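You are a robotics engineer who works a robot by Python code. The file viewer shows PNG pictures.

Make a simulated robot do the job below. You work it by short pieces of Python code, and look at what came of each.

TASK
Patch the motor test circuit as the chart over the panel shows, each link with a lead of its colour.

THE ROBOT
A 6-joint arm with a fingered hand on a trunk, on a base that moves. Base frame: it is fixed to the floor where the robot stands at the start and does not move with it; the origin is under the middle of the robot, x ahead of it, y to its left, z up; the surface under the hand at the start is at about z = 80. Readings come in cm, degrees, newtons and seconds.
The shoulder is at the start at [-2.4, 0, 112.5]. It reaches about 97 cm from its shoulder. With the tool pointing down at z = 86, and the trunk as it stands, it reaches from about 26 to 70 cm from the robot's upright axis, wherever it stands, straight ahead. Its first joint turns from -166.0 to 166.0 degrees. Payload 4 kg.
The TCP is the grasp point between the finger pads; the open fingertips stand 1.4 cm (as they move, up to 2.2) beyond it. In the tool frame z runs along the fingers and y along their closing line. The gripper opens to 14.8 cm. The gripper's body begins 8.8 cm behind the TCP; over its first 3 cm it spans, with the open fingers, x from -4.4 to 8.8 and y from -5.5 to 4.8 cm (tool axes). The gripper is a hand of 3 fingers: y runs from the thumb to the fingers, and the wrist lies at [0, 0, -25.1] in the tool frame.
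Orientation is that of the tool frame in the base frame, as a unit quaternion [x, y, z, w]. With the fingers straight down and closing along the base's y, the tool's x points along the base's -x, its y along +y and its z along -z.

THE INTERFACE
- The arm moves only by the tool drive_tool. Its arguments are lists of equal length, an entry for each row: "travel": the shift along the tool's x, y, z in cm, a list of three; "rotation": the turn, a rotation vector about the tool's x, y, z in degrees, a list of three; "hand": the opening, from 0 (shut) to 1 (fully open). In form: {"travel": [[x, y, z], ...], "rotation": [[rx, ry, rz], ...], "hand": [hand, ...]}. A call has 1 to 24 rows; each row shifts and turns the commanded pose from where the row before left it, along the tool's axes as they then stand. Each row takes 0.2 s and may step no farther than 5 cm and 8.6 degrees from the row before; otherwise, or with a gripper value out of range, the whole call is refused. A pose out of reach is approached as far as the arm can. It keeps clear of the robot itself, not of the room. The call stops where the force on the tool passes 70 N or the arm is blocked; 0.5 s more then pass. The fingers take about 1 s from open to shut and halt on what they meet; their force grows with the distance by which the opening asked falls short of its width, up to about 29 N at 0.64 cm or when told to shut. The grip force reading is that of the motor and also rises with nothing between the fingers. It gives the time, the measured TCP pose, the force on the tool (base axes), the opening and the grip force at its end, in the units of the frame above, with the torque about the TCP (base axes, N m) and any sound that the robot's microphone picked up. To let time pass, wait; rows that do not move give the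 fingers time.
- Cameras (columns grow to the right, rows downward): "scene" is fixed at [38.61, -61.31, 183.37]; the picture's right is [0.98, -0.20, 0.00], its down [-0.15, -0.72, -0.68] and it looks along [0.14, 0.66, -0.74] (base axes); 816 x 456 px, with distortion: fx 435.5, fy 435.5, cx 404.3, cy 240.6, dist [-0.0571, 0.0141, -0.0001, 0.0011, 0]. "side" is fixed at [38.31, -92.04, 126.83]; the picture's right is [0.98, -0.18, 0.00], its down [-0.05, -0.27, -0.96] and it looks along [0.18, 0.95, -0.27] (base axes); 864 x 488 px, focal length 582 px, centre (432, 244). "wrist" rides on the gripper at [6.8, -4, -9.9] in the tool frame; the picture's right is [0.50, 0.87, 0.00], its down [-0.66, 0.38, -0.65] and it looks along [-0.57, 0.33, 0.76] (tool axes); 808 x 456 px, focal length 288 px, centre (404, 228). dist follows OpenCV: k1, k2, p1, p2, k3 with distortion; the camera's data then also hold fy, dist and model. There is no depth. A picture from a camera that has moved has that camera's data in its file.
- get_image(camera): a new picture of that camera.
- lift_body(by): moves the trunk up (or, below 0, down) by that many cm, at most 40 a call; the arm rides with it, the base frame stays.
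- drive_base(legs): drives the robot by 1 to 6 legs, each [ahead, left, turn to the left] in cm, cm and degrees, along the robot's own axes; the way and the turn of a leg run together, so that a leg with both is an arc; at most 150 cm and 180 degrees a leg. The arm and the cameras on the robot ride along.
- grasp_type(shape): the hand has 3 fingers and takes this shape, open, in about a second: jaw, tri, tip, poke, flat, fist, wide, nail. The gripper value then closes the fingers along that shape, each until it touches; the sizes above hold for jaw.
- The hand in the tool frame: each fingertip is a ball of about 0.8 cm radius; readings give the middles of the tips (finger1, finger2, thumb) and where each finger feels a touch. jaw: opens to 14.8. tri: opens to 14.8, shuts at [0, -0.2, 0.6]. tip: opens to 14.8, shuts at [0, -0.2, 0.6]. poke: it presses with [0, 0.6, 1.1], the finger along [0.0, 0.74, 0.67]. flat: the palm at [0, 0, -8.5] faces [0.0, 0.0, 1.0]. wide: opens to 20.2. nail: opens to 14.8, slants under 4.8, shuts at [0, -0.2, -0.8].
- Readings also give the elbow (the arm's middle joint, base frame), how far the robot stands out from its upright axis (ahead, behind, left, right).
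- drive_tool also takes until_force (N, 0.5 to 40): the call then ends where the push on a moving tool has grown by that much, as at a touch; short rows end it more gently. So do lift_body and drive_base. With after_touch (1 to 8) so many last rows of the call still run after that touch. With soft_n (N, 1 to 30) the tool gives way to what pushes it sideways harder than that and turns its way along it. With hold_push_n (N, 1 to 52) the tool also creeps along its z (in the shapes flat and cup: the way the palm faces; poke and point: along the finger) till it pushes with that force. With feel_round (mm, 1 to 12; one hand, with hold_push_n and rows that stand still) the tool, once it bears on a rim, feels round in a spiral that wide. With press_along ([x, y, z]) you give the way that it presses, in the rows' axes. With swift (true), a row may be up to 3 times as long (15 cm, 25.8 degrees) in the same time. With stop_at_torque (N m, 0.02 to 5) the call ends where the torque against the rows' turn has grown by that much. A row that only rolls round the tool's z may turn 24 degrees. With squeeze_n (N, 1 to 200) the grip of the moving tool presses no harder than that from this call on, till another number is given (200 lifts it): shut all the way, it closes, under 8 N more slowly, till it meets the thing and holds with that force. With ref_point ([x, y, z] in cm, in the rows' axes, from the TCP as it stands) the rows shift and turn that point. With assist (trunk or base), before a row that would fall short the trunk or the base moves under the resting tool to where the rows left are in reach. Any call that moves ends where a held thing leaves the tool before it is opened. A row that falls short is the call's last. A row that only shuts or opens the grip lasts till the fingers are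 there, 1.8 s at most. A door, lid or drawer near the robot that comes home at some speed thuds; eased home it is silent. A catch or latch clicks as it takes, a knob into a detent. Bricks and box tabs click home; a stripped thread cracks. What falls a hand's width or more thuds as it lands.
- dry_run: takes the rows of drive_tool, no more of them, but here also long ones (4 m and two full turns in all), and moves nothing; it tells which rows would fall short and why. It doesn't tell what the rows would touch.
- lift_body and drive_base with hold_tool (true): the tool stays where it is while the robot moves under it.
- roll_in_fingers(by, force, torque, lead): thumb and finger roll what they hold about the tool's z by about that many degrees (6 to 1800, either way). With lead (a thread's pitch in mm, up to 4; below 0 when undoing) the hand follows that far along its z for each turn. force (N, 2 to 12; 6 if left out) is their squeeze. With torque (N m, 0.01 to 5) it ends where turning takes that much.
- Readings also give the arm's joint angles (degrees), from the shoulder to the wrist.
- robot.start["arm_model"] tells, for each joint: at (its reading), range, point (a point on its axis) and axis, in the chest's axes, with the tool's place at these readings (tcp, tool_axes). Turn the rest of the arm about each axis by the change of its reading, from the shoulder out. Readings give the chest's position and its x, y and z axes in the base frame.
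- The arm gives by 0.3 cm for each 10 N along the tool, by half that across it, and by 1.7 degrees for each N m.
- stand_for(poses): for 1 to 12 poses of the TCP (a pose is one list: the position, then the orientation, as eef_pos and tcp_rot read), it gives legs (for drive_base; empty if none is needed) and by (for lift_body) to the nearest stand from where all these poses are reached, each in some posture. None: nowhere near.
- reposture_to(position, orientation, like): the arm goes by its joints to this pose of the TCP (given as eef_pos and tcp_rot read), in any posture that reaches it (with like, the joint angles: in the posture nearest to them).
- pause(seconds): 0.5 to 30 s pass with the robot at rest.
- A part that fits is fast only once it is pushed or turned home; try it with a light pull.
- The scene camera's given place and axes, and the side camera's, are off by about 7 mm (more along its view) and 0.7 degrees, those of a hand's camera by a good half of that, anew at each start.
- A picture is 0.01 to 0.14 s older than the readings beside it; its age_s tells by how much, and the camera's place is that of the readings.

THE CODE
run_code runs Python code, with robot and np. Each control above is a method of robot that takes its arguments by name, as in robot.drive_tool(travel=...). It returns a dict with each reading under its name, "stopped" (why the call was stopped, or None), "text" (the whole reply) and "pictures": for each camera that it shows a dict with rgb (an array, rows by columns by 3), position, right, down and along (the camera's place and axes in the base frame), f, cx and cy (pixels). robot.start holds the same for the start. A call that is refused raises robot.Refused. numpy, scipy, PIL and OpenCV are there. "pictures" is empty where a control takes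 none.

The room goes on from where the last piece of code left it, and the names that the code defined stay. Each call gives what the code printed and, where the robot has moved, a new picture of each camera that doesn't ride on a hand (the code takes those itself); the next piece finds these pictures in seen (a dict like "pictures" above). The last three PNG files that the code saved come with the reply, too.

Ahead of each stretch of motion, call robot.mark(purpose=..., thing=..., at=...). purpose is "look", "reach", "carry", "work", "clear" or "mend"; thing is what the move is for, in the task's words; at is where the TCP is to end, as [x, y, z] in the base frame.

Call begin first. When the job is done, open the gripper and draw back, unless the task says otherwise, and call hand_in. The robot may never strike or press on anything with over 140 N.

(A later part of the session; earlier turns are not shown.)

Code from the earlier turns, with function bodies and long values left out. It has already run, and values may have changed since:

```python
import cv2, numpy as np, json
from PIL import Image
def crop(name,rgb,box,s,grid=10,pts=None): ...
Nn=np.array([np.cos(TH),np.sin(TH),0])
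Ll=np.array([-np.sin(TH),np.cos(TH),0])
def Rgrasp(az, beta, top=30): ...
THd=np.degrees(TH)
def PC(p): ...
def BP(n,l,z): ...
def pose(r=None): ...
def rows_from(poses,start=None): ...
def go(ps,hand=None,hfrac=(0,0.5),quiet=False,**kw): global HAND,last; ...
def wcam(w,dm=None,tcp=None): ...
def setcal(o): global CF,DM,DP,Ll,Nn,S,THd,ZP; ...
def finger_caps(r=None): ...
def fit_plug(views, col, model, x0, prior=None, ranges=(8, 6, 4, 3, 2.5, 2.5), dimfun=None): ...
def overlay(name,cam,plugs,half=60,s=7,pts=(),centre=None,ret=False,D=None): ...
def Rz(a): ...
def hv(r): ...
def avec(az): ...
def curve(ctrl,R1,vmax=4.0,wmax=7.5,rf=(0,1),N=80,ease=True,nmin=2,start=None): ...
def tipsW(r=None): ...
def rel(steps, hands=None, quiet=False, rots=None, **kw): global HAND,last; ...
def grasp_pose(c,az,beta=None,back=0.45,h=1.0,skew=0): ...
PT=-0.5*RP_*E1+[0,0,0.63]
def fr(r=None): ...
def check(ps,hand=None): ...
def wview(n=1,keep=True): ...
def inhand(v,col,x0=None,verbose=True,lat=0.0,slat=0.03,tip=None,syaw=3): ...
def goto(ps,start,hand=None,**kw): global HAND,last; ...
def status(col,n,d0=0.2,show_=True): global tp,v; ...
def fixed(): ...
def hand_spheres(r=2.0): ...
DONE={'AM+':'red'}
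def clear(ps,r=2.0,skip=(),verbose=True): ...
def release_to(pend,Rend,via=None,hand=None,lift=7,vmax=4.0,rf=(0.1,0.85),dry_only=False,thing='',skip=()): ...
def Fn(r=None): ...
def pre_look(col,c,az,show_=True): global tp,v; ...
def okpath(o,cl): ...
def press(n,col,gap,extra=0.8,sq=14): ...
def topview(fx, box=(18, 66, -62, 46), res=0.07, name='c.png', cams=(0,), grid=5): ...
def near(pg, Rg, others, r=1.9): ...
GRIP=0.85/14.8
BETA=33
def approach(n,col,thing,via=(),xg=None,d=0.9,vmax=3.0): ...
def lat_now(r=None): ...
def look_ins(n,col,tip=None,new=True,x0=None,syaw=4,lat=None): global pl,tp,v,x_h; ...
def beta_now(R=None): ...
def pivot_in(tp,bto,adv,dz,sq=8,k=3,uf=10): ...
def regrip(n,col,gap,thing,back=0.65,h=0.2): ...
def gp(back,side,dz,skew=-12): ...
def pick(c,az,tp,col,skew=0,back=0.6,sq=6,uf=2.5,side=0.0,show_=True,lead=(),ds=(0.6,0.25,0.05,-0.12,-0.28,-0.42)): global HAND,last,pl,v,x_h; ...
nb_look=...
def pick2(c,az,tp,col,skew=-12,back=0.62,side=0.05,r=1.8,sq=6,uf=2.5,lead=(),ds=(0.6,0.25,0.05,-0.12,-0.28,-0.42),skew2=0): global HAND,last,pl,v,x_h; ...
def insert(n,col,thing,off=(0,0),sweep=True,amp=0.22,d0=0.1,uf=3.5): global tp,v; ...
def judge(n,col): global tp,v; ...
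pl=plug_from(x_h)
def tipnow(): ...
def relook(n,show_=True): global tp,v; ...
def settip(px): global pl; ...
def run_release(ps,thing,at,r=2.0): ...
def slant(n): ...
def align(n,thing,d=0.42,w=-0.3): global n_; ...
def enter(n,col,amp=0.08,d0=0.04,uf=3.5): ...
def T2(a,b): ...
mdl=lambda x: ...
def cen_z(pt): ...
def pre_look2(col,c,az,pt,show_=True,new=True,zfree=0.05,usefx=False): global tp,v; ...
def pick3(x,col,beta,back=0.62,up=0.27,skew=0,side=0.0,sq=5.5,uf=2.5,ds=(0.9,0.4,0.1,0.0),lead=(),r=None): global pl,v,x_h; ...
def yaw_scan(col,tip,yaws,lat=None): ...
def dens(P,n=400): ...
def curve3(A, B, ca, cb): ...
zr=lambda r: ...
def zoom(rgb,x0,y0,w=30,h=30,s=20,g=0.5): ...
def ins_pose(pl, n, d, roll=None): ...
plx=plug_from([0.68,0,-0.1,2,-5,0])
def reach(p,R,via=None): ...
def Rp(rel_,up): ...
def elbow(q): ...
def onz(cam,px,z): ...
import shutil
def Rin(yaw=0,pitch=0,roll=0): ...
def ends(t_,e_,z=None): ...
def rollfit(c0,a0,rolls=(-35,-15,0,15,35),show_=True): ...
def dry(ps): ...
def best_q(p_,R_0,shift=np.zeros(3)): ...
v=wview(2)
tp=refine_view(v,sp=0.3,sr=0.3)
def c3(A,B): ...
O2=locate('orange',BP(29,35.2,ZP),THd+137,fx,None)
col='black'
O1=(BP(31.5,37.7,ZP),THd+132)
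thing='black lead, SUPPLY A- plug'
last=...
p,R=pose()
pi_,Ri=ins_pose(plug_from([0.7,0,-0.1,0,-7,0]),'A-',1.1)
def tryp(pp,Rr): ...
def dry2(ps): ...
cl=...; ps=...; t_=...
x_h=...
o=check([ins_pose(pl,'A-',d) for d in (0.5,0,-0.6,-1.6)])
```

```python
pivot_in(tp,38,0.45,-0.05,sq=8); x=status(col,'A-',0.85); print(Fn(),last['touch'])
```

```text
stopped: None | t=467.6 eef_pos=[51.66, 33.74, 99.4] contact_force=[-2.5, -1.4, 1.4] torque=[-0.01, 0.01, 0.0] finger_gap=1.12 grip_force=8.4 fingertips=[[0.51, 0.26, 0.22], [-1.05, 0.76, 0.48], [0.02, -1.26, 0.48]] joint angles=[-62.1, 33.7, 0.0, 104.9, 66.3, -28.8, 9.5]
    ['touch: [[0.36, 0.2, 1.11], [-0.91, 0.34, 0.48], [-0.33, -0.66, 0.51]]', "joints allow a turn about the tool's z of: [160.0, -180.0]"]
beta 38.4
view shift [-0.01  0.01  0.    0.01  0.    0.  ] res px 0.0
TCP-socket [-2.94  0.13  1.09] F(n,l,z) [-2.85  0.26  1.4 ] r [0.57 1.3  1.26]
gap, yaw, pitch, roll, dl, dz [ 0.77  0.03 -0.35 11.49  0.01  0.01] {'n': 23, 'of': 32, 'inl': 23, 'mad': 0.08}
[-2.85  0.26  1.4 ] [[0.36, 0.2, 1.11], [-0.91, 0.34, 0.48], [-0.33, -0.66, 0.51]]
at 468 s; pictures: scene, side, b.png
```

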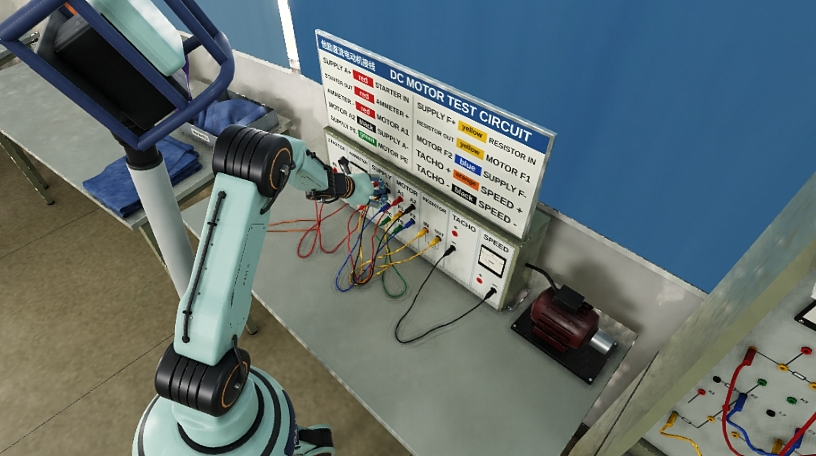

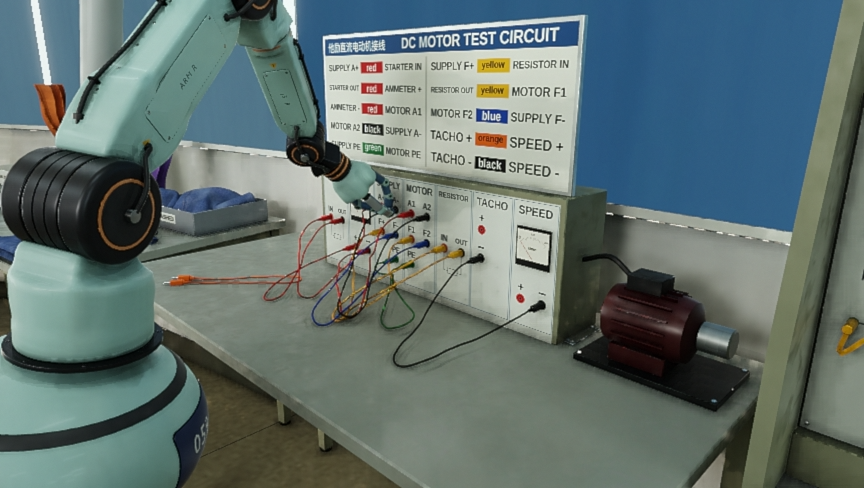

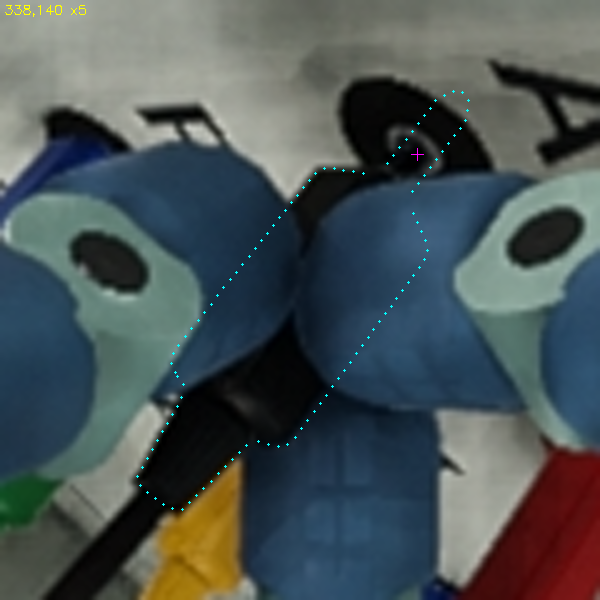

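```python
press('A-',col,x[0]); print(DONE)
shutil.copy('b.png','a.png')
for sk in (-13,-7,0):
    pg,Rg=grasp_pose(*O2,back=0.62,skew=sk); print(sk,[near(pg,Rg,[O1],r) for r in (1.4,1.8)],best_q(pg,Rg))
c,az=O2; pg,Rg=grasp_pose(c,az,back=0.62,skew=-10); pre=pg+[0,0,1.6]-0.3*avec(az)
for via,lift,rf in (([BP(48,4,104),BP(38,26,103),BP(31,35,93)],4,(0.02,0.85)),([BP(50,6,103),BP(40,28,101),BP(31,35,92)],3,(0.0,0.7))):
    ps,o,cl=release_to(pre,Rg,via=via,lift=lift,rf=rf,vmax=4); t_=dry2(ps); print(t_)
    print(np.array([np.r_[PC(q),np.degrees(np.arctan2(r_[:,2]@Ll,r_[:,2]@Nn))] for q,r_ in ps]).round(1))
    if 'short' not in t_ and okpath(o,cl): break
```

```text
stopped: None | t=468.9 eef_pos=[52.45, 34.34, 99.63] contact_force=[-11.2, -8.4, 1.9] torque=[-0.05, 0.04, -0.01] finger_gap=1.15 grip_force=14.3 fingertips=[[0.44, 0.22, 0.05], [-1.24, 0.73, 0.49], [0.02, -1.26, 0.48]] joint angles=[-61.5, 34.6, 0.0, 102.7, 68.2, -27.8, 6.9]
    ['touch: [[0.21, -0.13, 0.95], [-0.9, 0.17, 0.51], [-0.2, -0.73, 0.49]]', "joints allow a turn about the tool's z of: [160.0, -180.0]", 'heard: snap']
push [-13.99  -0.57   1.9 ] snap True
pull [2.48 1.36 3.27] [] None
view shift [ 0.03  0.08  0.02  0.03 -0.01 -0.02] res px 0.06
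TCP-socket [-2.25  0.09  1.13] F(n,l,z) [3.46 1.14 3.4 ] r [0.41 1.3  1.26]
gap, yaw, pitch, roll, dl, dz [ 0.17 -0.16 -0.14  3.71  0.02 -0.01] {'n': 17, 'of': 30, 'inl': 17, 'mad': 0.19}
HOLDS
{'AM+': 'red', 'ST_OUT': 'red', 'ST_IN': 'red', 'A+': 'red', 'SP-': 'black', 'T-': 'black', 'R_OUT': 'yellow', 'MPE': 'green', 'SPE': 'green', 'F1': 'yellow', 'AM-': 'red', 'F+': 'yellow', 'R_IN': 'yellow', 'F-': 'blue', 'F2': 'blue', 'A1': 'red', 'A2': 'black', 'A-': 'black'}
-13 [[(np.float64(0.45), 12)], [(np.float64(0.21), 13)]] ([-76, 70, 71, -114, -56, 106], 47)
-7 [[(np.float64(0.23), 12)], [(np.float64(-0.04), 13)]] ([-76, 73, 63, -120, -62, 109], 43)
0 [[(np.float64(0.01), 12)], [(np.float64(-0.31), 12)]] ([-76, 77, 53, -127, -70, 112], 37)
rows 23 end [ -76.   70.   68. -118.  -60.  108.] max err 0.02 min margin 28.0 min|j6| 18.0 max step 21.0
clearance {'panel': 2.4, 'table': 1.6, 'plugs': 0.4} {'panel': (0, np.int64(0)), 'table': (19, np.int64(10)), 'plugs': (0, ('A-', 10))}
every row is in reach
[[ 62.3  -1.5  99.6  -0.9]
 [ 61.7  -1.5 100.   -0.9]
 [ 60.8  -1.4 100.6   2.7]
 [ 59.7  -1.  101.1  10.2]
 [ 58.3  -0.3 101.6  17.6]
 [ 56.7   0.7 101.9  25.1]
 [ 55.    2.1 102.2  32.5]
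 [ 53.2   3.8 102.4  39.9]
 [ 51.3   5.8 102.4  47.2]
 [ 49.4   8.1 102.3  54.5]
 [ 47.4  10.5 102.   61.8]
 [ 45.5  13.2 101.6  69.1]
 [ 43.5  15.9 101.   76.3]
 [ 41.6  18.6 100.2  83.5]
 [ 39.8  21.3  99.2  90.6]
 [ 38.   23.9  98.   97.8]
 [ 36.4  26.4  96.6 104.9]
 [ 34.9  28.6  95.1 112. ]
 [ 33.6  30.5  93.4 119.1]
 [ 32.4  32.1  91.5 126.1]
 [ 31.1  33.6  88.9 129.6]
 [ 30.   34.5  85.3 129.6]
 [ 29.6  34.6  83.6 129.6]]
at 470 s; pictures: scene, side, b.png, a.png
```

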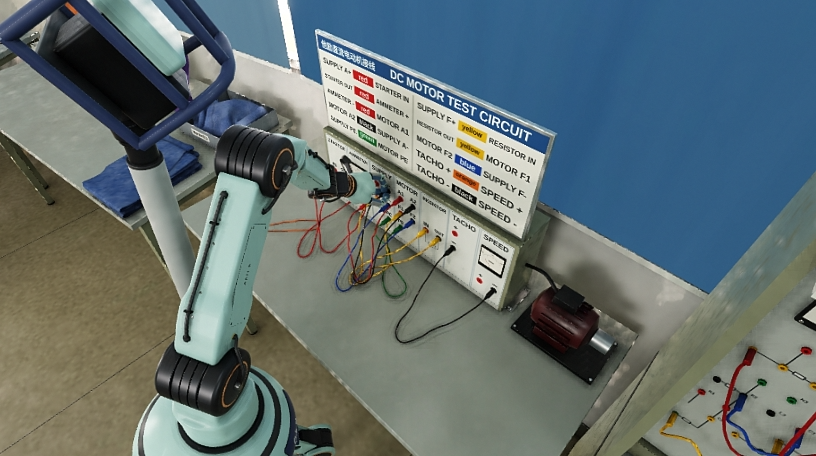

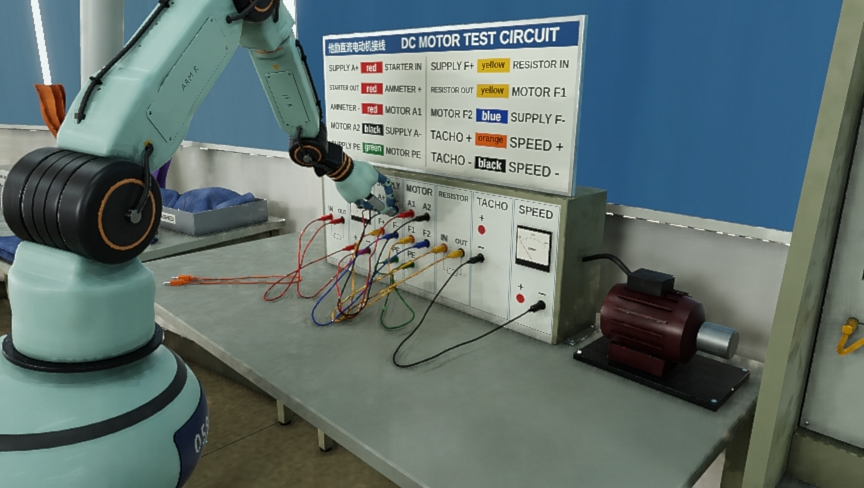

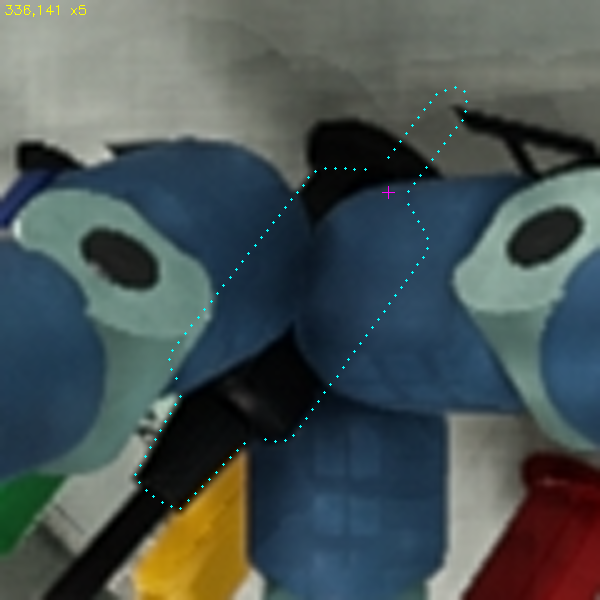

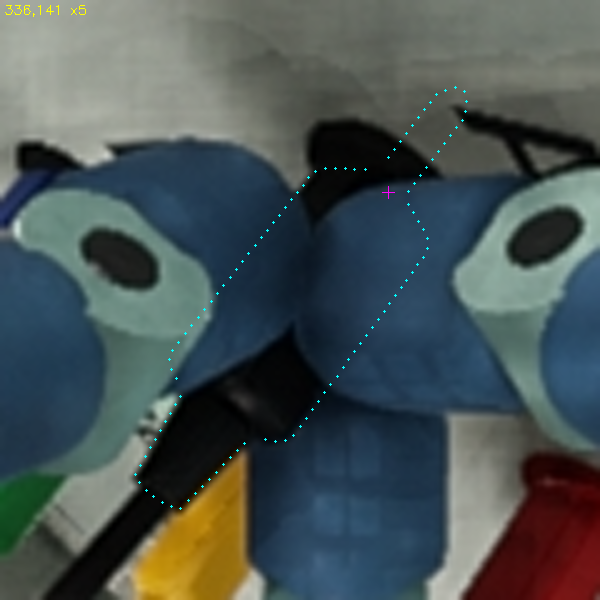

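```python
col='orange'; thing='orange lead, SPEED + plug'
p,R=pose(); back=-R[:,2]; found=False
for up,rf in ((1.5,(0.04,0.85)),(1.0,(0.03,0.85)),(2.0,(0.02,0.8)),(0.5,(0.02,0.85))):
    ps=[(p,R),(p+0.8*back+[0,0,0.2],R)]
    ps+=curve([p+5.5*back+[0,0,up+1],BP(48,3,104),BP(38,26,103),BP(31,35,93),pre],Rg,vmax=4,rf=rf,start=ps[-1]); o=check(ps); cl=clear(ps[3:]); t_=dry2(ps); print(t_)
    if 'short' not in t_ and okpath(o,cl) and cl['plugs']>=0.8: found=True; break
if found:
    run_release(ps,thing,pg,r=1.8); c,az=pre_look(col,c,az); nb=nb_look(col,O1); Image.fromarray(v['rgb']).save('a.png')
```

```text
rows 23 end [ -76.   70.   68. -118.  -60.  108.] max err 0.02 min margin 27.0 min|j6| 17.0 max step 23.0
clearance {'panel': 2.7, 'table': 1.6, 'plugs': 1.4} {'panel': (0, np.int64(0)), 'table': (19, np.int64(10)), 'plugs': (0, ('A-', 10))}
every row is in reach
stopped: None | t=475.4 eef_pos=[4.6, 45.35, 83.42] contact_force=[0.2, -0.2, 0.1] torque=[-0.01, 0.02, -0.01] finger_gap=2.01 grip_force=0.0 fingertips=[[1.52, 0.88, 0.62], [-1.61, 0.92, 0.5], [-0.04, -1.71, 0.69]] joint angles=[-75.7, 69.8, 0.0, 67.9, -117.7, -59.7, 108.8]
    ["joints allow a turn about the tool's z of: [60.0, -280.0]"]
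wrist fit [  3.72  45.4  178.49] {'n': 30, 'of': 34, 'inl': 30, 'mad': 0.16} moved by [-0.04 -0.02] 4.3
Traceback (most recent call last):
  File "code246", line 8, in <module>
    run_release(ps,thing,pg,r=1.8); c,az=pre_look(col,c,az); nb=nb_look(col,O1); Image.fromarray(v['rgb']).save('a.png')
                                                                ~~~~~~~^^^^^^^^
  File "code86", line 8, in nb_look
    x,info=fit_plug([(cam,finger_caps())],col2,lambda x:(np.r_[x[:2],ZP],Rz(x[2])),np.r_[g[0][:2],g[1]],ranges=(9,7,5,4,3,2.5)); nb=(np.r_[x[:2],ZP],x[2])
           ~~~~~~~~^^^^^^^^^^^^^^^^^^^^^^^^^^^^^^^^^^^^^^^^^^^^^^^^^^^^^^^^^^^^^^^^^^^^^^^^^^^^^^^^^^^^^^^^^^^^^^^^^^^^^^^^^^^^
  File "code15", line 72, in fit_plug
    s=least_squares(rs,x,loss='cauchy',f_scale=max(0.5,rg/5)); x=s.x
  File "code15", line 71, in rs
    return np.concatenate(r)
           ~~~~~~~~~~~~~~^^^
ValueError: need at least one array to concatenate
at 475 s; pictures: scene, side, b.png
```

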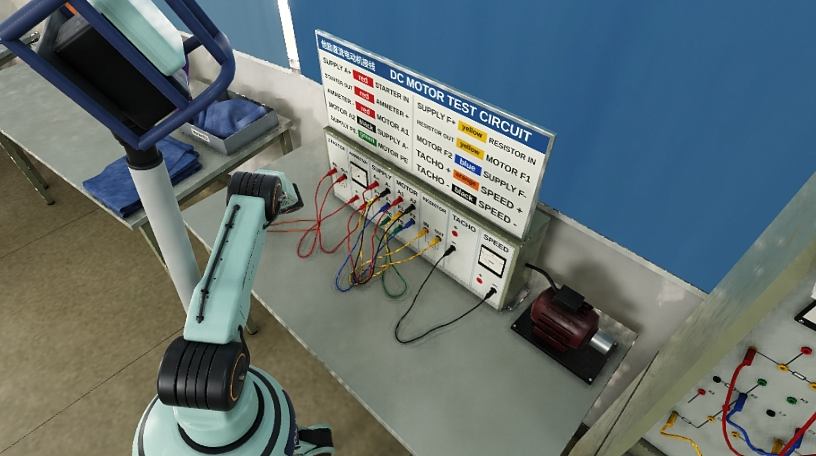

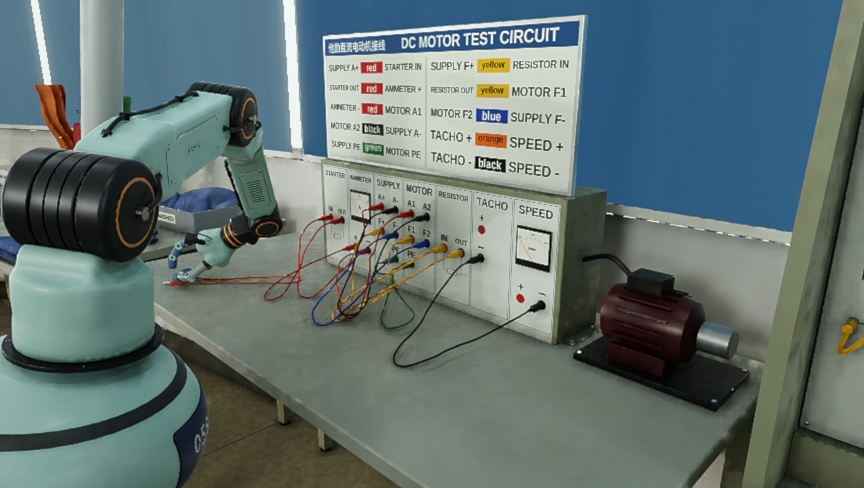

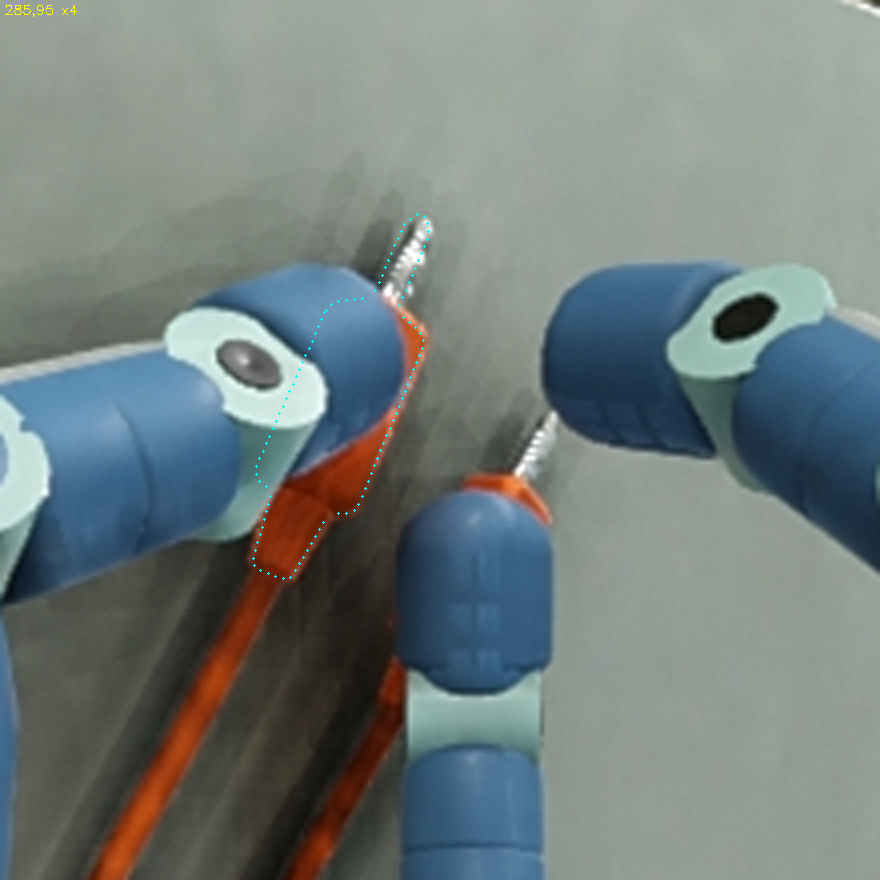

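```python
c2,a2=ends((391.8,149.2),(353,237.8)); cn,an=ends((424.3,198),(384.5,270.5)); nb=(cn,an); O1=nb
az=(az+a2%360)/2; print(az,(cn-c)@Rz(az))
for sk in (-16,-13,-7,0):
    pg,Rg=grasp_pose(c,az,back=0.62,skew=sk); print(sk,[near(pg+0.05*avec(az+90),Rg,[nb],r) for r in (1.4,1.8)])
```

```text
len 5.59 az 177.8 centre [ 3.69 45.44 80.6 ]
len 5.48 az 167.5 centre [ 4.58 48.7  80.6 ]
178.15090749986047 [-0.75 -3.32  0.  ]
-16 [[(np.float64(0.24), 12)], [(np.float64(0.03), 11)]]
-13 [[(np.float64(0.13), 12)], [(np.float64(-0.1), 12)]]
-7 [[(np.float64(-0.07), 12)], [(np.float64(-0.36), 12)]]
0 [[(np.float64(-0.24), 12)], [(np.float64(-0.63), 12)]]
at 475 s; pictures: none, as the robot has not moved
```

```python
print(pick2(c,az,tp,col,skew=-14,back=0.6,side=0.08,r=1.75,sq=5.5,skew2=-2))
```

```text
stopped: stopped in row 3: the force on the tool changed by as much as was asked; the commanded pose now lies on the row's line, as far along as the tool got | t=476.7 eef_pos=[4.48, 45.27, 82.61] contact_force=[0.3, -0.9, 1.4] torque=[0.01, 0.0, 0.04] finger_gap=1.89 grip_force=0.0 fingertips=[[1.52, 0.88, 0.62], [-1.47, 0.88, 0.61], [-0.04, -1.71, 0.69]] joint angles=[-75.9, 70.4, 0.0, 67.8, -117.7, -59.1, 107.6]
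    ['touch: [-, [-2.8, 1.68, 0.21], -]', "joints allow a turn about the tool's z of: [60.0, -280.0]", "stopped in row 3: the force on the tool changed by as much as was asked; the commanded pose now lies on the row's line, as far along as the tool got"]
over expected touch 0.56 touch [None, [-2.8, 1.68, 0.21], None] F [0.3, -0.9, 1.4]
False
at 477 s; pictures: scene, side
```

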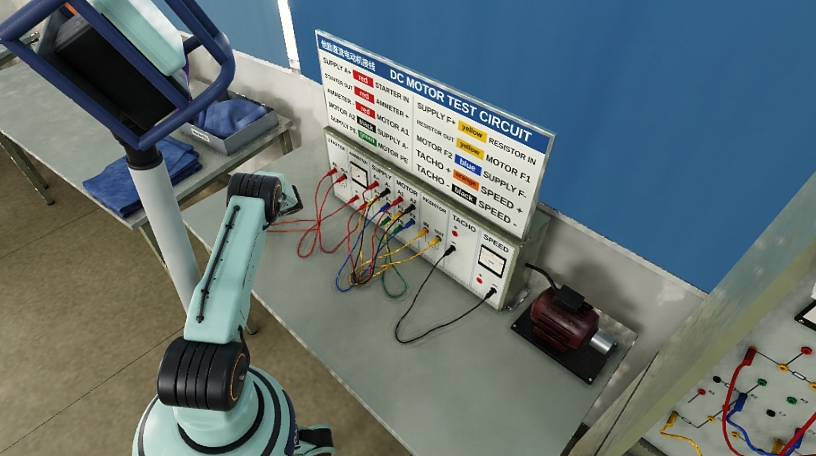

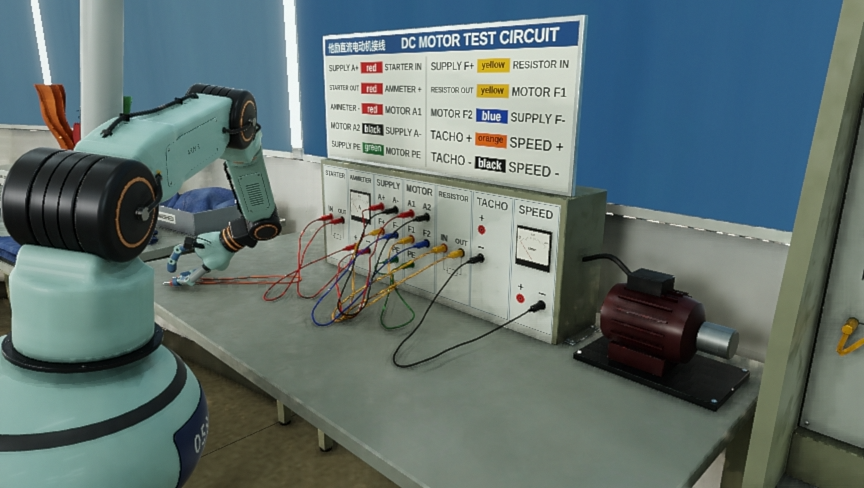

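```python
v=wview(1); tp=v['tcp']; p,R=tp
tw=p+R@np.array(last['touch'][1]); print('touch in twin frame',(tw-nb[0])@Rz(nb[1]),'in own frame',(tw-c)@Rz(az))
cam=wcam(v,tcp=tp); overlay('b.png',cam,[(c,Rz(az)),(nb[0],Rz(nb[1]))],half=110,s=4,centre=(395,205))
def gaps(pg_,Rg_,r,g):
    H=hand_spheres(r).copy(); H[:,3]+=np.where(np.isin(np.arange(len(H))%10,(1,2,3))&(np.arange(len(H))<30),0.2,0); H[[0,10,20],3]=0.8
    X=pg_+H[:,:3]@Rg_.T; out=[]
    for c2_,a2_ in g:
        q=(X-c2_)@Rz(a2_); out.append(round(float((np.linalg.norm(np.maximum(np.abs(q)-[1.4,0.58,0.58],0),axis=1)-H[:,3]).min()),2))
    return out
print('now',gaps(p,R,1.72,[(c,az),nb]))
for beta in (33,42):
  for sk in (-14,-24,-32,-40):
    for r,side in ((1.75,0.1),(1.95,0.1),(2.15,0.15)):
        pg_,Rg_=grasp_pose(c,az,beta=beta,back=0.6,skew=sk); pg_=pg_+side*avec(az+90)+[0,0,0.1]; print(beta,sk,r,gaps(pg_,Rg_,r,[(c,az),nb]),end=' | ')
    print()
```

```text
touch in twin frame [-1.47  0.55  0.61] in own frame [-2.09 -2.52  0.61]
now [0.08, 0.07]
33 -14 1.75 [-0.11, -0.18] | 33 -14 1.95 [0.07, -0.27] | 33 -14 2.15 [0.2, -0.39] | 
33 -24 1.75 [-0.16, 0.1] | 33 -24 1.95 [0.01, -0.03] | 33 -24 2.15 [0.1, -0.09] | 
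33 -32 1.75 [-0.23, 0.33] | 33 -32 1.95 [-0.09, 0.24] | 33 -32 2.15 [0.02, 0.22] | 
33 -40 1.75 [-0.31, 0.59] | 33 -40 1.95 [-0.15, 0.53] | 33 -40 2.15 [-0.01, 0.54] | 
42 -14 1.75 [-0.1, -0.14] | 42 -14 1.95 [0.07, -0.27] | 42 -14 2.15 [0.2, -0.39] | 
42 -24 1.75 [-0.16, 0.1] | 42 -24 1.95 [-0.0, -0.03] | 42 -24 2.15 [0.09, -0.09] | 
42 -32 1.75 [-0.24, 0.32] | 42 -32 1.95 [-0.09, 0.23] | 42 -32 2.15 [0.02, 0.21] | 
42 -40 1.75 [-0.31, 0.57] | 42 -40 1.95 [-0.15, 0.52] | 42 -40 2.15 [-0.01, 0.54] |
at 477 s; pictures: b.png
```

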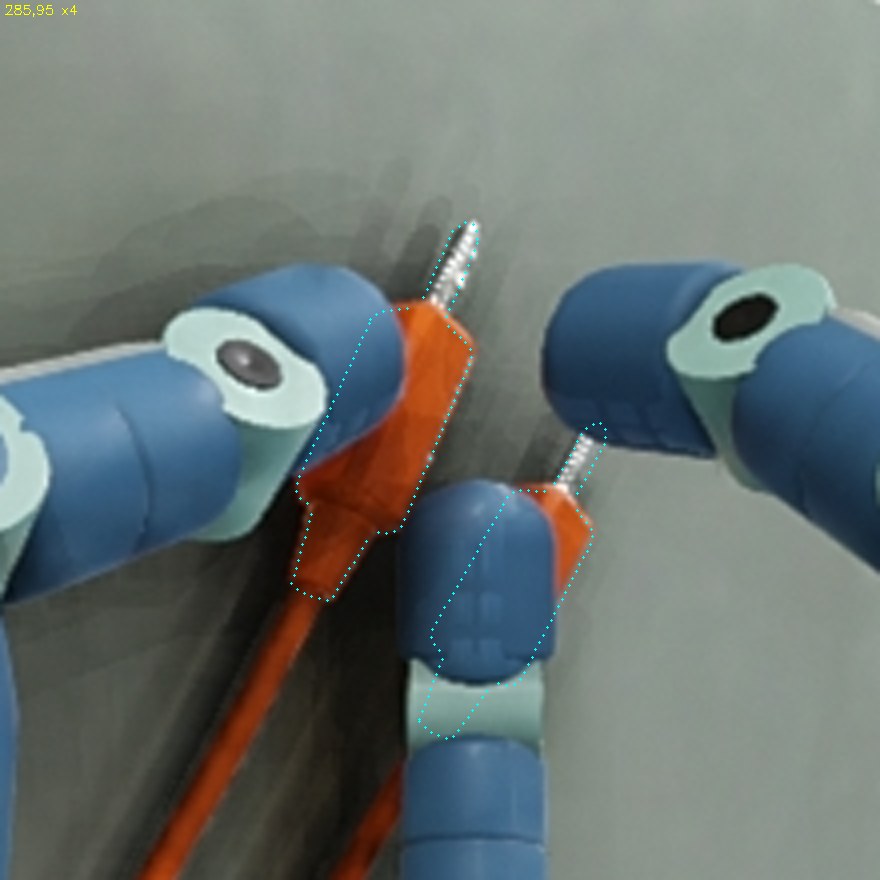

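```python
robot.mark(purpose='reach',thing=thing,at=grasp_pose(c,az)[0].tolist())
lead=[]
for sk,dz in ((-21,0.85),(-28,0.85)):
    pg_,Rg_=grasp_pose(c,az,back=0.6,skew=sk); lead.append((pg_+0.15*avec(az+90)+[0,0,dz],Rg_))
pg_,Rg_=grasp_pose(c,az,back=0.6,skew=-34); print(gaps(pg_+0.2*avec(az+90)+[0,0,0.2],Rg_,2.1,[(c,az),nb]),near(pg_+0.2*avec(az+90)+[0,0,0.2],Rg_,[nb],2.1),best_q(pg_,Rg_))
r_=2.1; k=0.5*np.cos(np.radians(BETA)); zt=k*(r_-1.53)-0.03; pg_=pg_+0.2*avec(az+90)
ps=lead+[(pg_+[0,0,zt+d],Rg_) for d in (0.5,0.25,0.05,-0.12,-0.28,-0.42)]
goto(ps,tp,hand=[hv(r_)]*len(ps),until_force=2.5)
over=pose()[0][2]-pg_[2]-zt; print('over expected touch',round(over,2),'touch',last.get('touch'),'F',last['contact_force'],'tips z',tipsW()[:,2])
w=wview(1,keep=False); overlay('b.png',wcam(w),[(c,Rz(az)),(nb[0],Rz(nb[1]))],half=110,s=4,centre=(395,205))
```

```text
[-0.07, 0.36] [(np.float64(0.46), 10)] ([-77, 64, 87, -90, -44, 93], 53)
stopped: stopped in row 8: the force on the tool changed by as much as was asked; the commanded pose now lies on the row's line, as far along as the tool got | t=478.9 eef_pos=[4.5, 45.09, 82.23] contact_force=[1.2, -0.5, 0.8] torque=[0.01, 0.0, -0.02] finger_gap=2.65 grip_force=0.1 fingertips=[[1.77, 1.09, 0.6], [-1.84, 1.12, 0.59], [-0.02, -2.07, 0.57]] joint angles=[-77.3, 63.6, 0.0, 87.9, -89.3, -43.9, 92.0]
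    ['touch: [-, -, [-0.51, -2.27, 1.55]]', "joints allow a turn about the tool's z of: [80.0, -260.0]", "stopped in row 8: the force on the tool changed by as much as was asked; the commanded pose now lies on the row's line, as far along as the tool got"]
over expected touch 0.04 touch [None, None, [-0.51, -2.27, 1.55]] F [1.2, -0.5, 0.8] tips z [83.64 81.05 81.03]
at 479 s; pictures: scene, side, b.png
```

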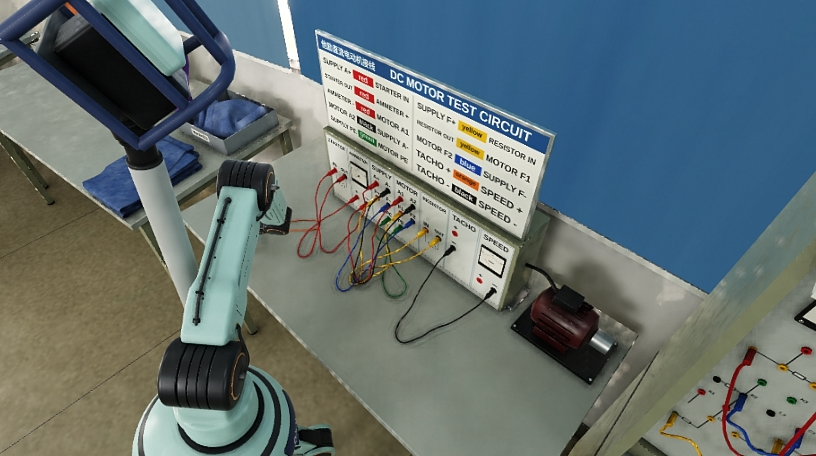

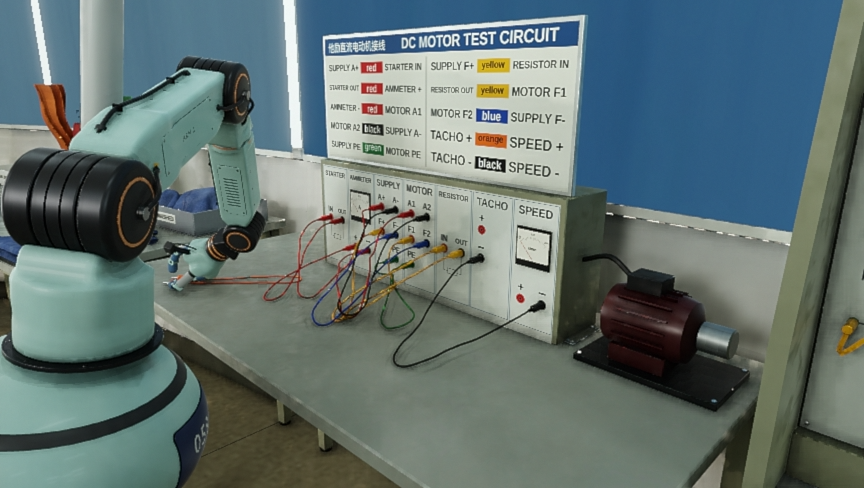

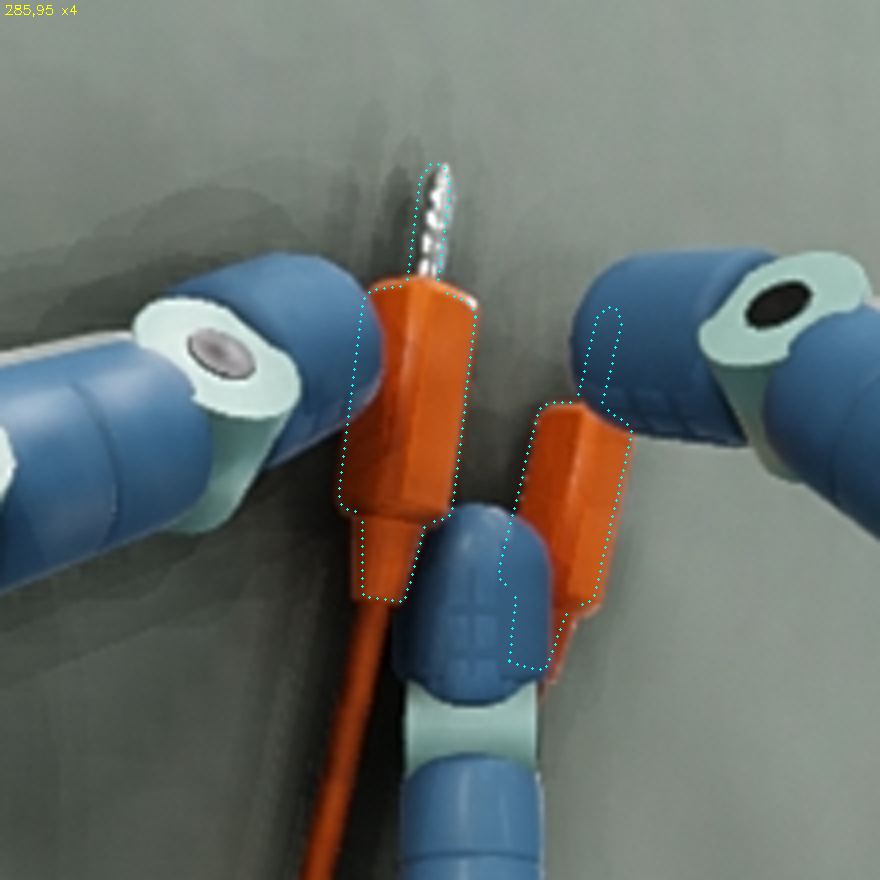

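```python
v=w; tp=v['tcp']; cam=wcam(v,tcp=tp)
x,info=fit_plug([(cam,finger_caps())],col,lambda x:(np.r_[x[:2],ZP],Rz(x[2])),np.r_[c[:2],az],ranges=(5,4,3,2.5)); print(x,info,'moved',x[:2]-c[:2]); c,az=np.r_[x[:2],ZP],x[2]
p1,R1=tp; z_touch=(p1+R1@PT)[2]; ps=[]; hs=[]
for sk,r_,side in ((-28,2.05,0.17),(-21.5,1.95,0.12),(-15,1.85,0.07),(-8.5,1.75,0.03),(-2,1.72,0.0)):
    Rk=Rgrasp(az+sk,BETA); pw=np.r_[(c-0.6*avec(az)+side*avec(az+90))[:2],z_touch+0.14-k*(2.1-r_)]; ps.append((pw-Rk@PT,Rk)); hs.append(hv(r_))
pw[2]=z_touch-k*(2.1-1.55)-0.02; ps+=[(pw-Rk@PT,Rk)]*3; hs+=[GRIP]*3
goto(ps,tp,hand=hs,squeeze_n=5.5)
print('tips z',tipsW()[:,2],'r',fr()[0],last.get('touch'))
v=wview(1,keep=False); x_h,pl,cam=inhand(v,col,[0.6,0,-0.15,2,0,0]); overlay('a.png',cam,[pl],half=75,s=5,centre=(395,205))
```

```text
[  3.72  45.4  176.21] {'n': 87, 'of': 93, 'inl': 70, 'mad': 0.37} moved [0. 0.]
stopped: None | t=480.9 eef_pos=[4.44, 45.44, 81.83] contact_force=[-0.1, -0.8, 0.2] torque=[-0.01, -0.02, 0.01] finger_gap=1.56 grip_force=5.3 fingertips=[[0.77, 0.49, 0.22], [-0.9, 0.84, 0.42], [0.01, -1.54, 0.51]] joint angles=[-76.0, 77.9, 0.0, 51.9, -127.0, -70.4, 113.3]
    ['mean force: [0.19, -0.53, 1.13]', 'touch: [-, [-0.72, 0.17, 0.36], [-0.14, -0.88, 0.49]]', "joints allow a turn about the tool's z of: [60.0, -280.0]"]
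tips z [82.48 81.29 80.92] r [0.91 1.23 1.54] [None, [-0.72, 0.17, 0.36], [-0.14, -0.88, 0.49]]
in hand [  0.78   0.    -0.46  10.33  -6.63 -11.3 ] {'n': 30, 'of': 37, 'inl': 30, 'mad': 0.09}
at 481 s; pictures: scene, side, a.png
```

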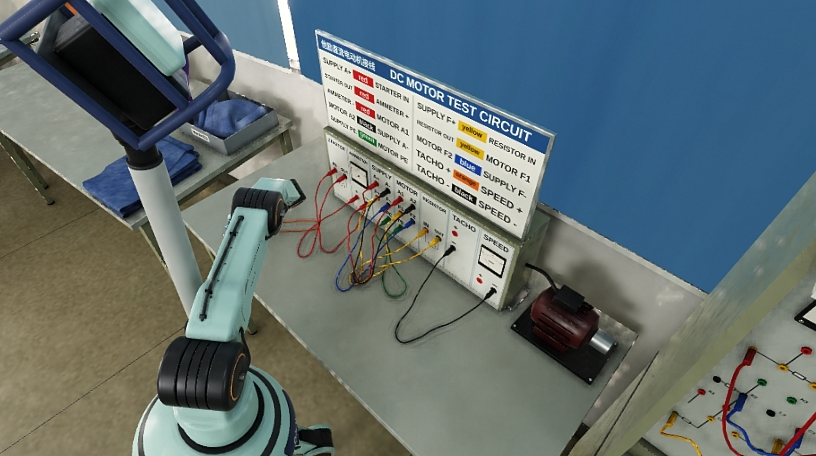

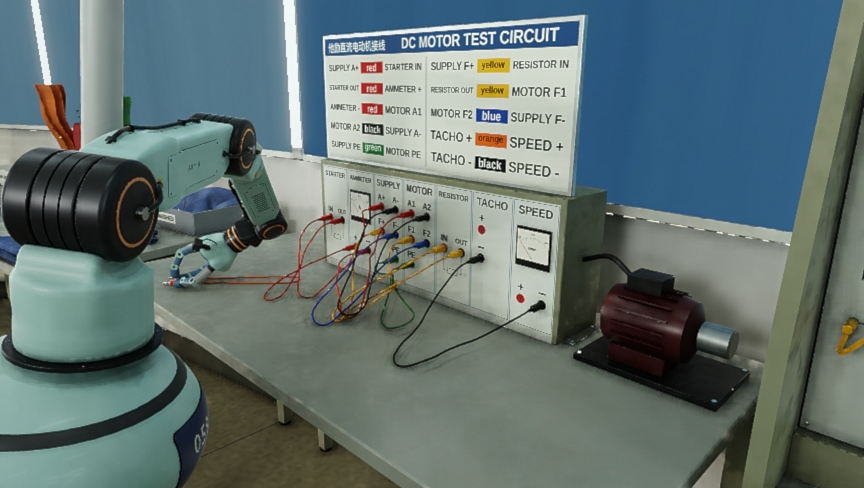

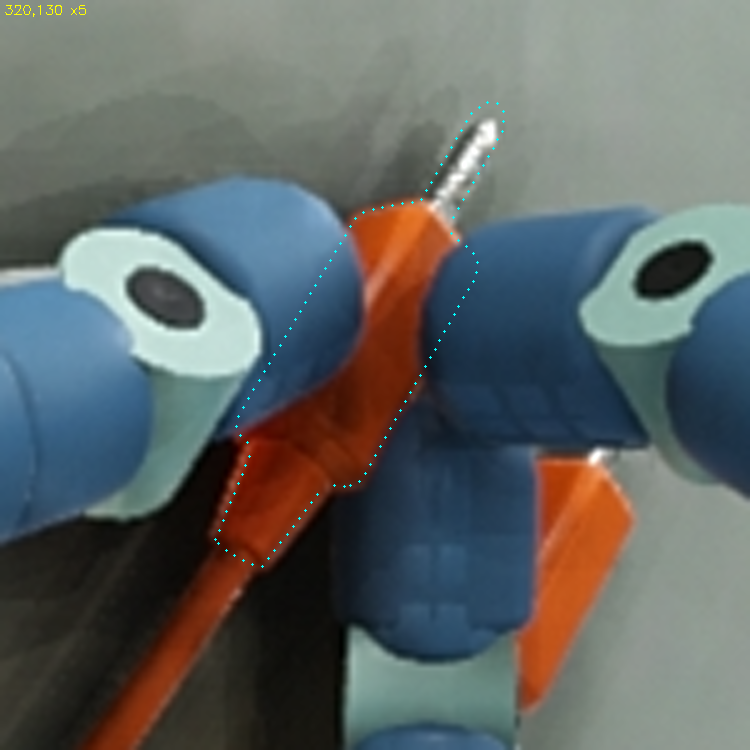

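```python
robot.mark(purpose='carry',thing=thing,at=ins_pose(plx,'SP+',1)[0].tolist())
rel([[0,0,0.5],[0,0,1.0]-0.0*Nn if False else [0,0,1.0],[0,0,0.7]]); print(fr(),last['touch'])
v=wview(1,keep=False); x_h,pl,cam=inhand(v,col,[0.7,0,-0.25,4,-5,0],lat=lat_now()); overlay('a.png',cam,[pl],half=75,s=5,centre=(395,205)); Image.fromarray(v['rgb']).save('b.png')
```

```text
stopped: None | t=481.9 eef_pos=[4.43, 45.4, 84.13] contact_force=[-0.1, 0.7, -0.4] torque=[-0.01, 0.01, 0.0] finger_gap=1.4 grip_force=5.2 fingertips=[[0.74, 0.37, 0.29], [-0.8, 0.72, 0.54], [0.01, -1.54, 0.51]] joint angles=[-76.3, 74.9, 0.0, 54.4, -126.9, -70.5, 113.8]
    ['touch: [-, [-0.74, 0.2, 0.55], [-0.23, -0.95, 0.55]]', "joints allow a turn about the tool's z of: [50.0, -280.0]"]
(array([0.83, 1.08, 1.54]), array([0.29, 0.54, 0.51])) [None, [-0.74, 0.2, 0.55], [-0.23, -0.95, 0.55]]
in hand [ 0.67  0.15 -0.33  8.23 -1.05 -8.94] {'n': 33, 'of': 38, 'inl': 33, 'mad': 0.12}
at 482 s; pictures: scene, side, a.png, b.png
```

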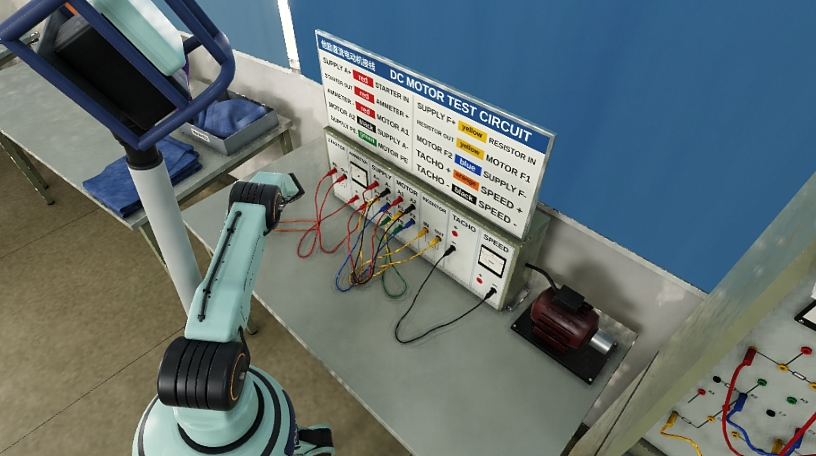

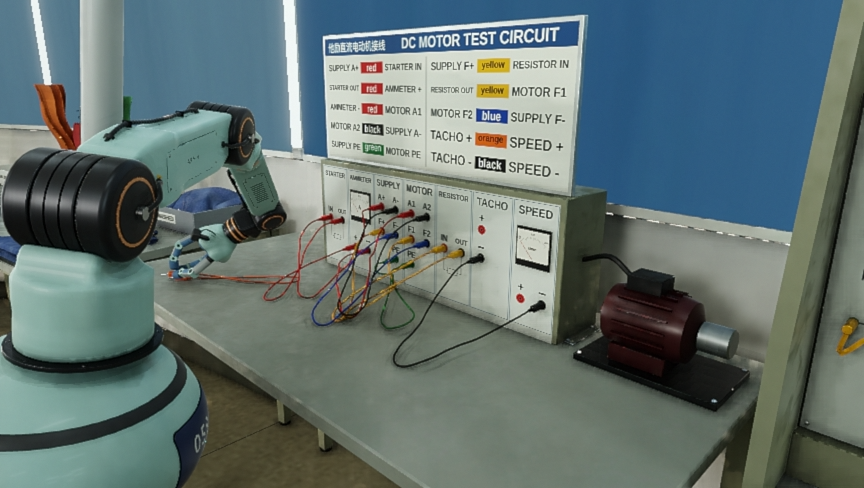

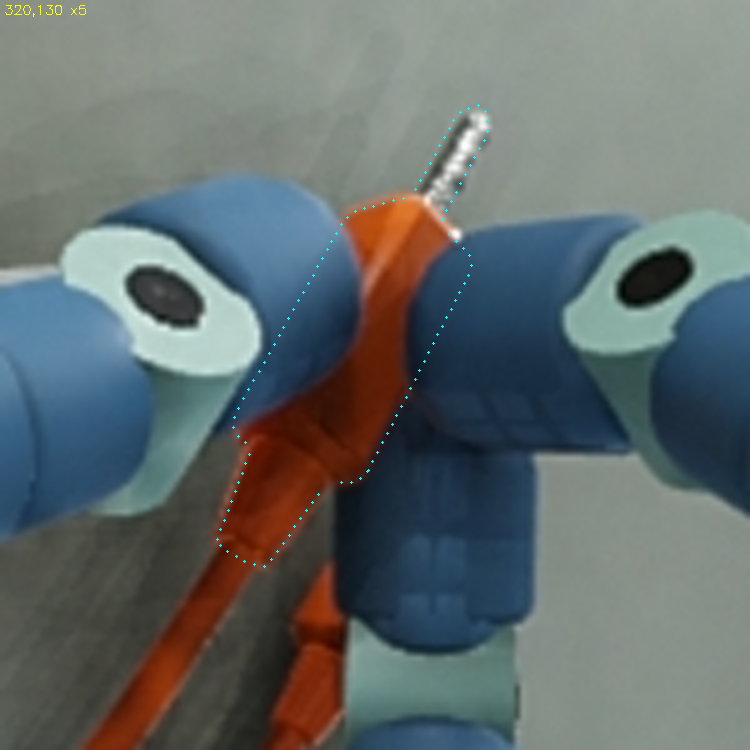

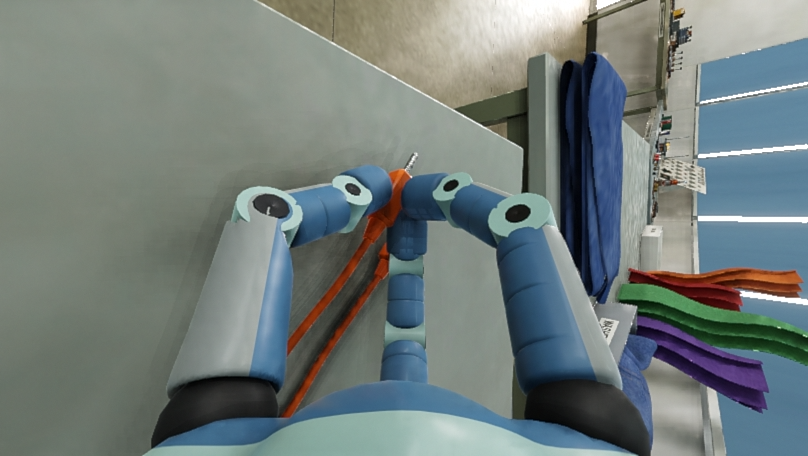

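```python
pe=BP(30,-18,97); Re=Rgrasp(THd+105,BETA)
ps=curve([BP(27,35,93),BP(22,24,101),BP(23,0,99),pe],Re,vmax=3.4,rf=(0.3,1)); o=check(ps); t_=dry2(ps); print(t_)
print(np.array([np.r_[PC(q),np.degrees(np.arctan2(r_[:,2]@Ll,r_[:,2]@Nn)),np.linalg.norm(q-BP(50,18,80.5))] for q,r_ in ps]).round(1))
if o[:,6].max()<0.1 and o[:,7].min()>2 and 'short' not in t_:
    go(ps); print(fr()); fx=fixed(); topview(fx,box=(18,66,-45,50),res=0.08,cams=(0,))
    v=wview(1,keep=False); x_h,pl,cam=inhand(v,col,x_h,lat=lat_now()); overlay('a.png',cam,[pl],half=75,s=5,centre=(395,205))
    crop('b.png',fx[1]['rgb'],(150,240,420,400),5)
```

```text
rows 19 end [ -14.   27.  124. -135.  -70.   80.] max err 0.0 min margin 16.0 min|j6| 59.0 max step 10.0
every row is in reach
[[ 28.9  34.7  85.9 140.1  27.5]
 [ 27.8  33.6  88.9 140.1  28.4]
 [ 26.8  31.6  91.4 140.1  29. ]
 [ 26.   29.1  93.4 140.   29.4]
 [ 25.3  26.1  95.  136.8  29.7]
 [ 24.8  23.   96.1 133.8  30. ]
 [ 24.5  19.8  97.  130.9  30.4]
 [ 24.4  16.5  97.6 128.2  30.9]
 [ 24.3  13.1  98.  125.7  31.5]
 [ 24.4   9.8  98.3 123.3  32.2]
 [ 24.6   6.4  98.5 121.   33.2]
 [ 25.    3.   98.5 118.8  34.2]
 [ 25.4  -0.3  98.4 116.6  35.5]
 [ 26.   -3.6  98.3 114.5  36.9]
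 [ 26.7  -6.9  98.1 112.4  38.4]
 [ 27.5 -10.2  97.8 110.2  40. ]
 [ 28.4 -13.4  97.5 108.1  41.7]
 [ 29.5 -16.6  97.2 106.   43.5]
 [ 30.  -18.   97.  105.   44.4]]
stopped: None | t=486.1 eef_pos=[34.59, 2.01, 96.79] contact_force=[-0.4, 0.8, 1.0] torque=[0.02, -0.01, 0.0] finger_gap=1.4 grip_force=5.1 fingertips=[[0.74, 0.37, 0.29], [-0.8, 0.72, 0.54], [0.01, -1.54, 0.51]] joint angles=[-13.3, 27.3, 0.0, 124.5, -134.9, -69.7, 78.5]
    ['touch: [-, [-0.61, 0.07, 0.48], [-0.18, -0.96, 0.65]]', "joints allow a turn about the tool's z of: [90.0, -250.0]"]
(array([0.83, 1.08, 1.54]), array([0.29, 0.54, 0.51]))
in hand [ 0.63  0.2  -0.17  6.76 -6.56 -1.91] {'n': 33, 'of': 38, 'inl': 30, 'mad': 0.27}
at 486 s; pictures: scene, side, c.png, a.png, b.png
```

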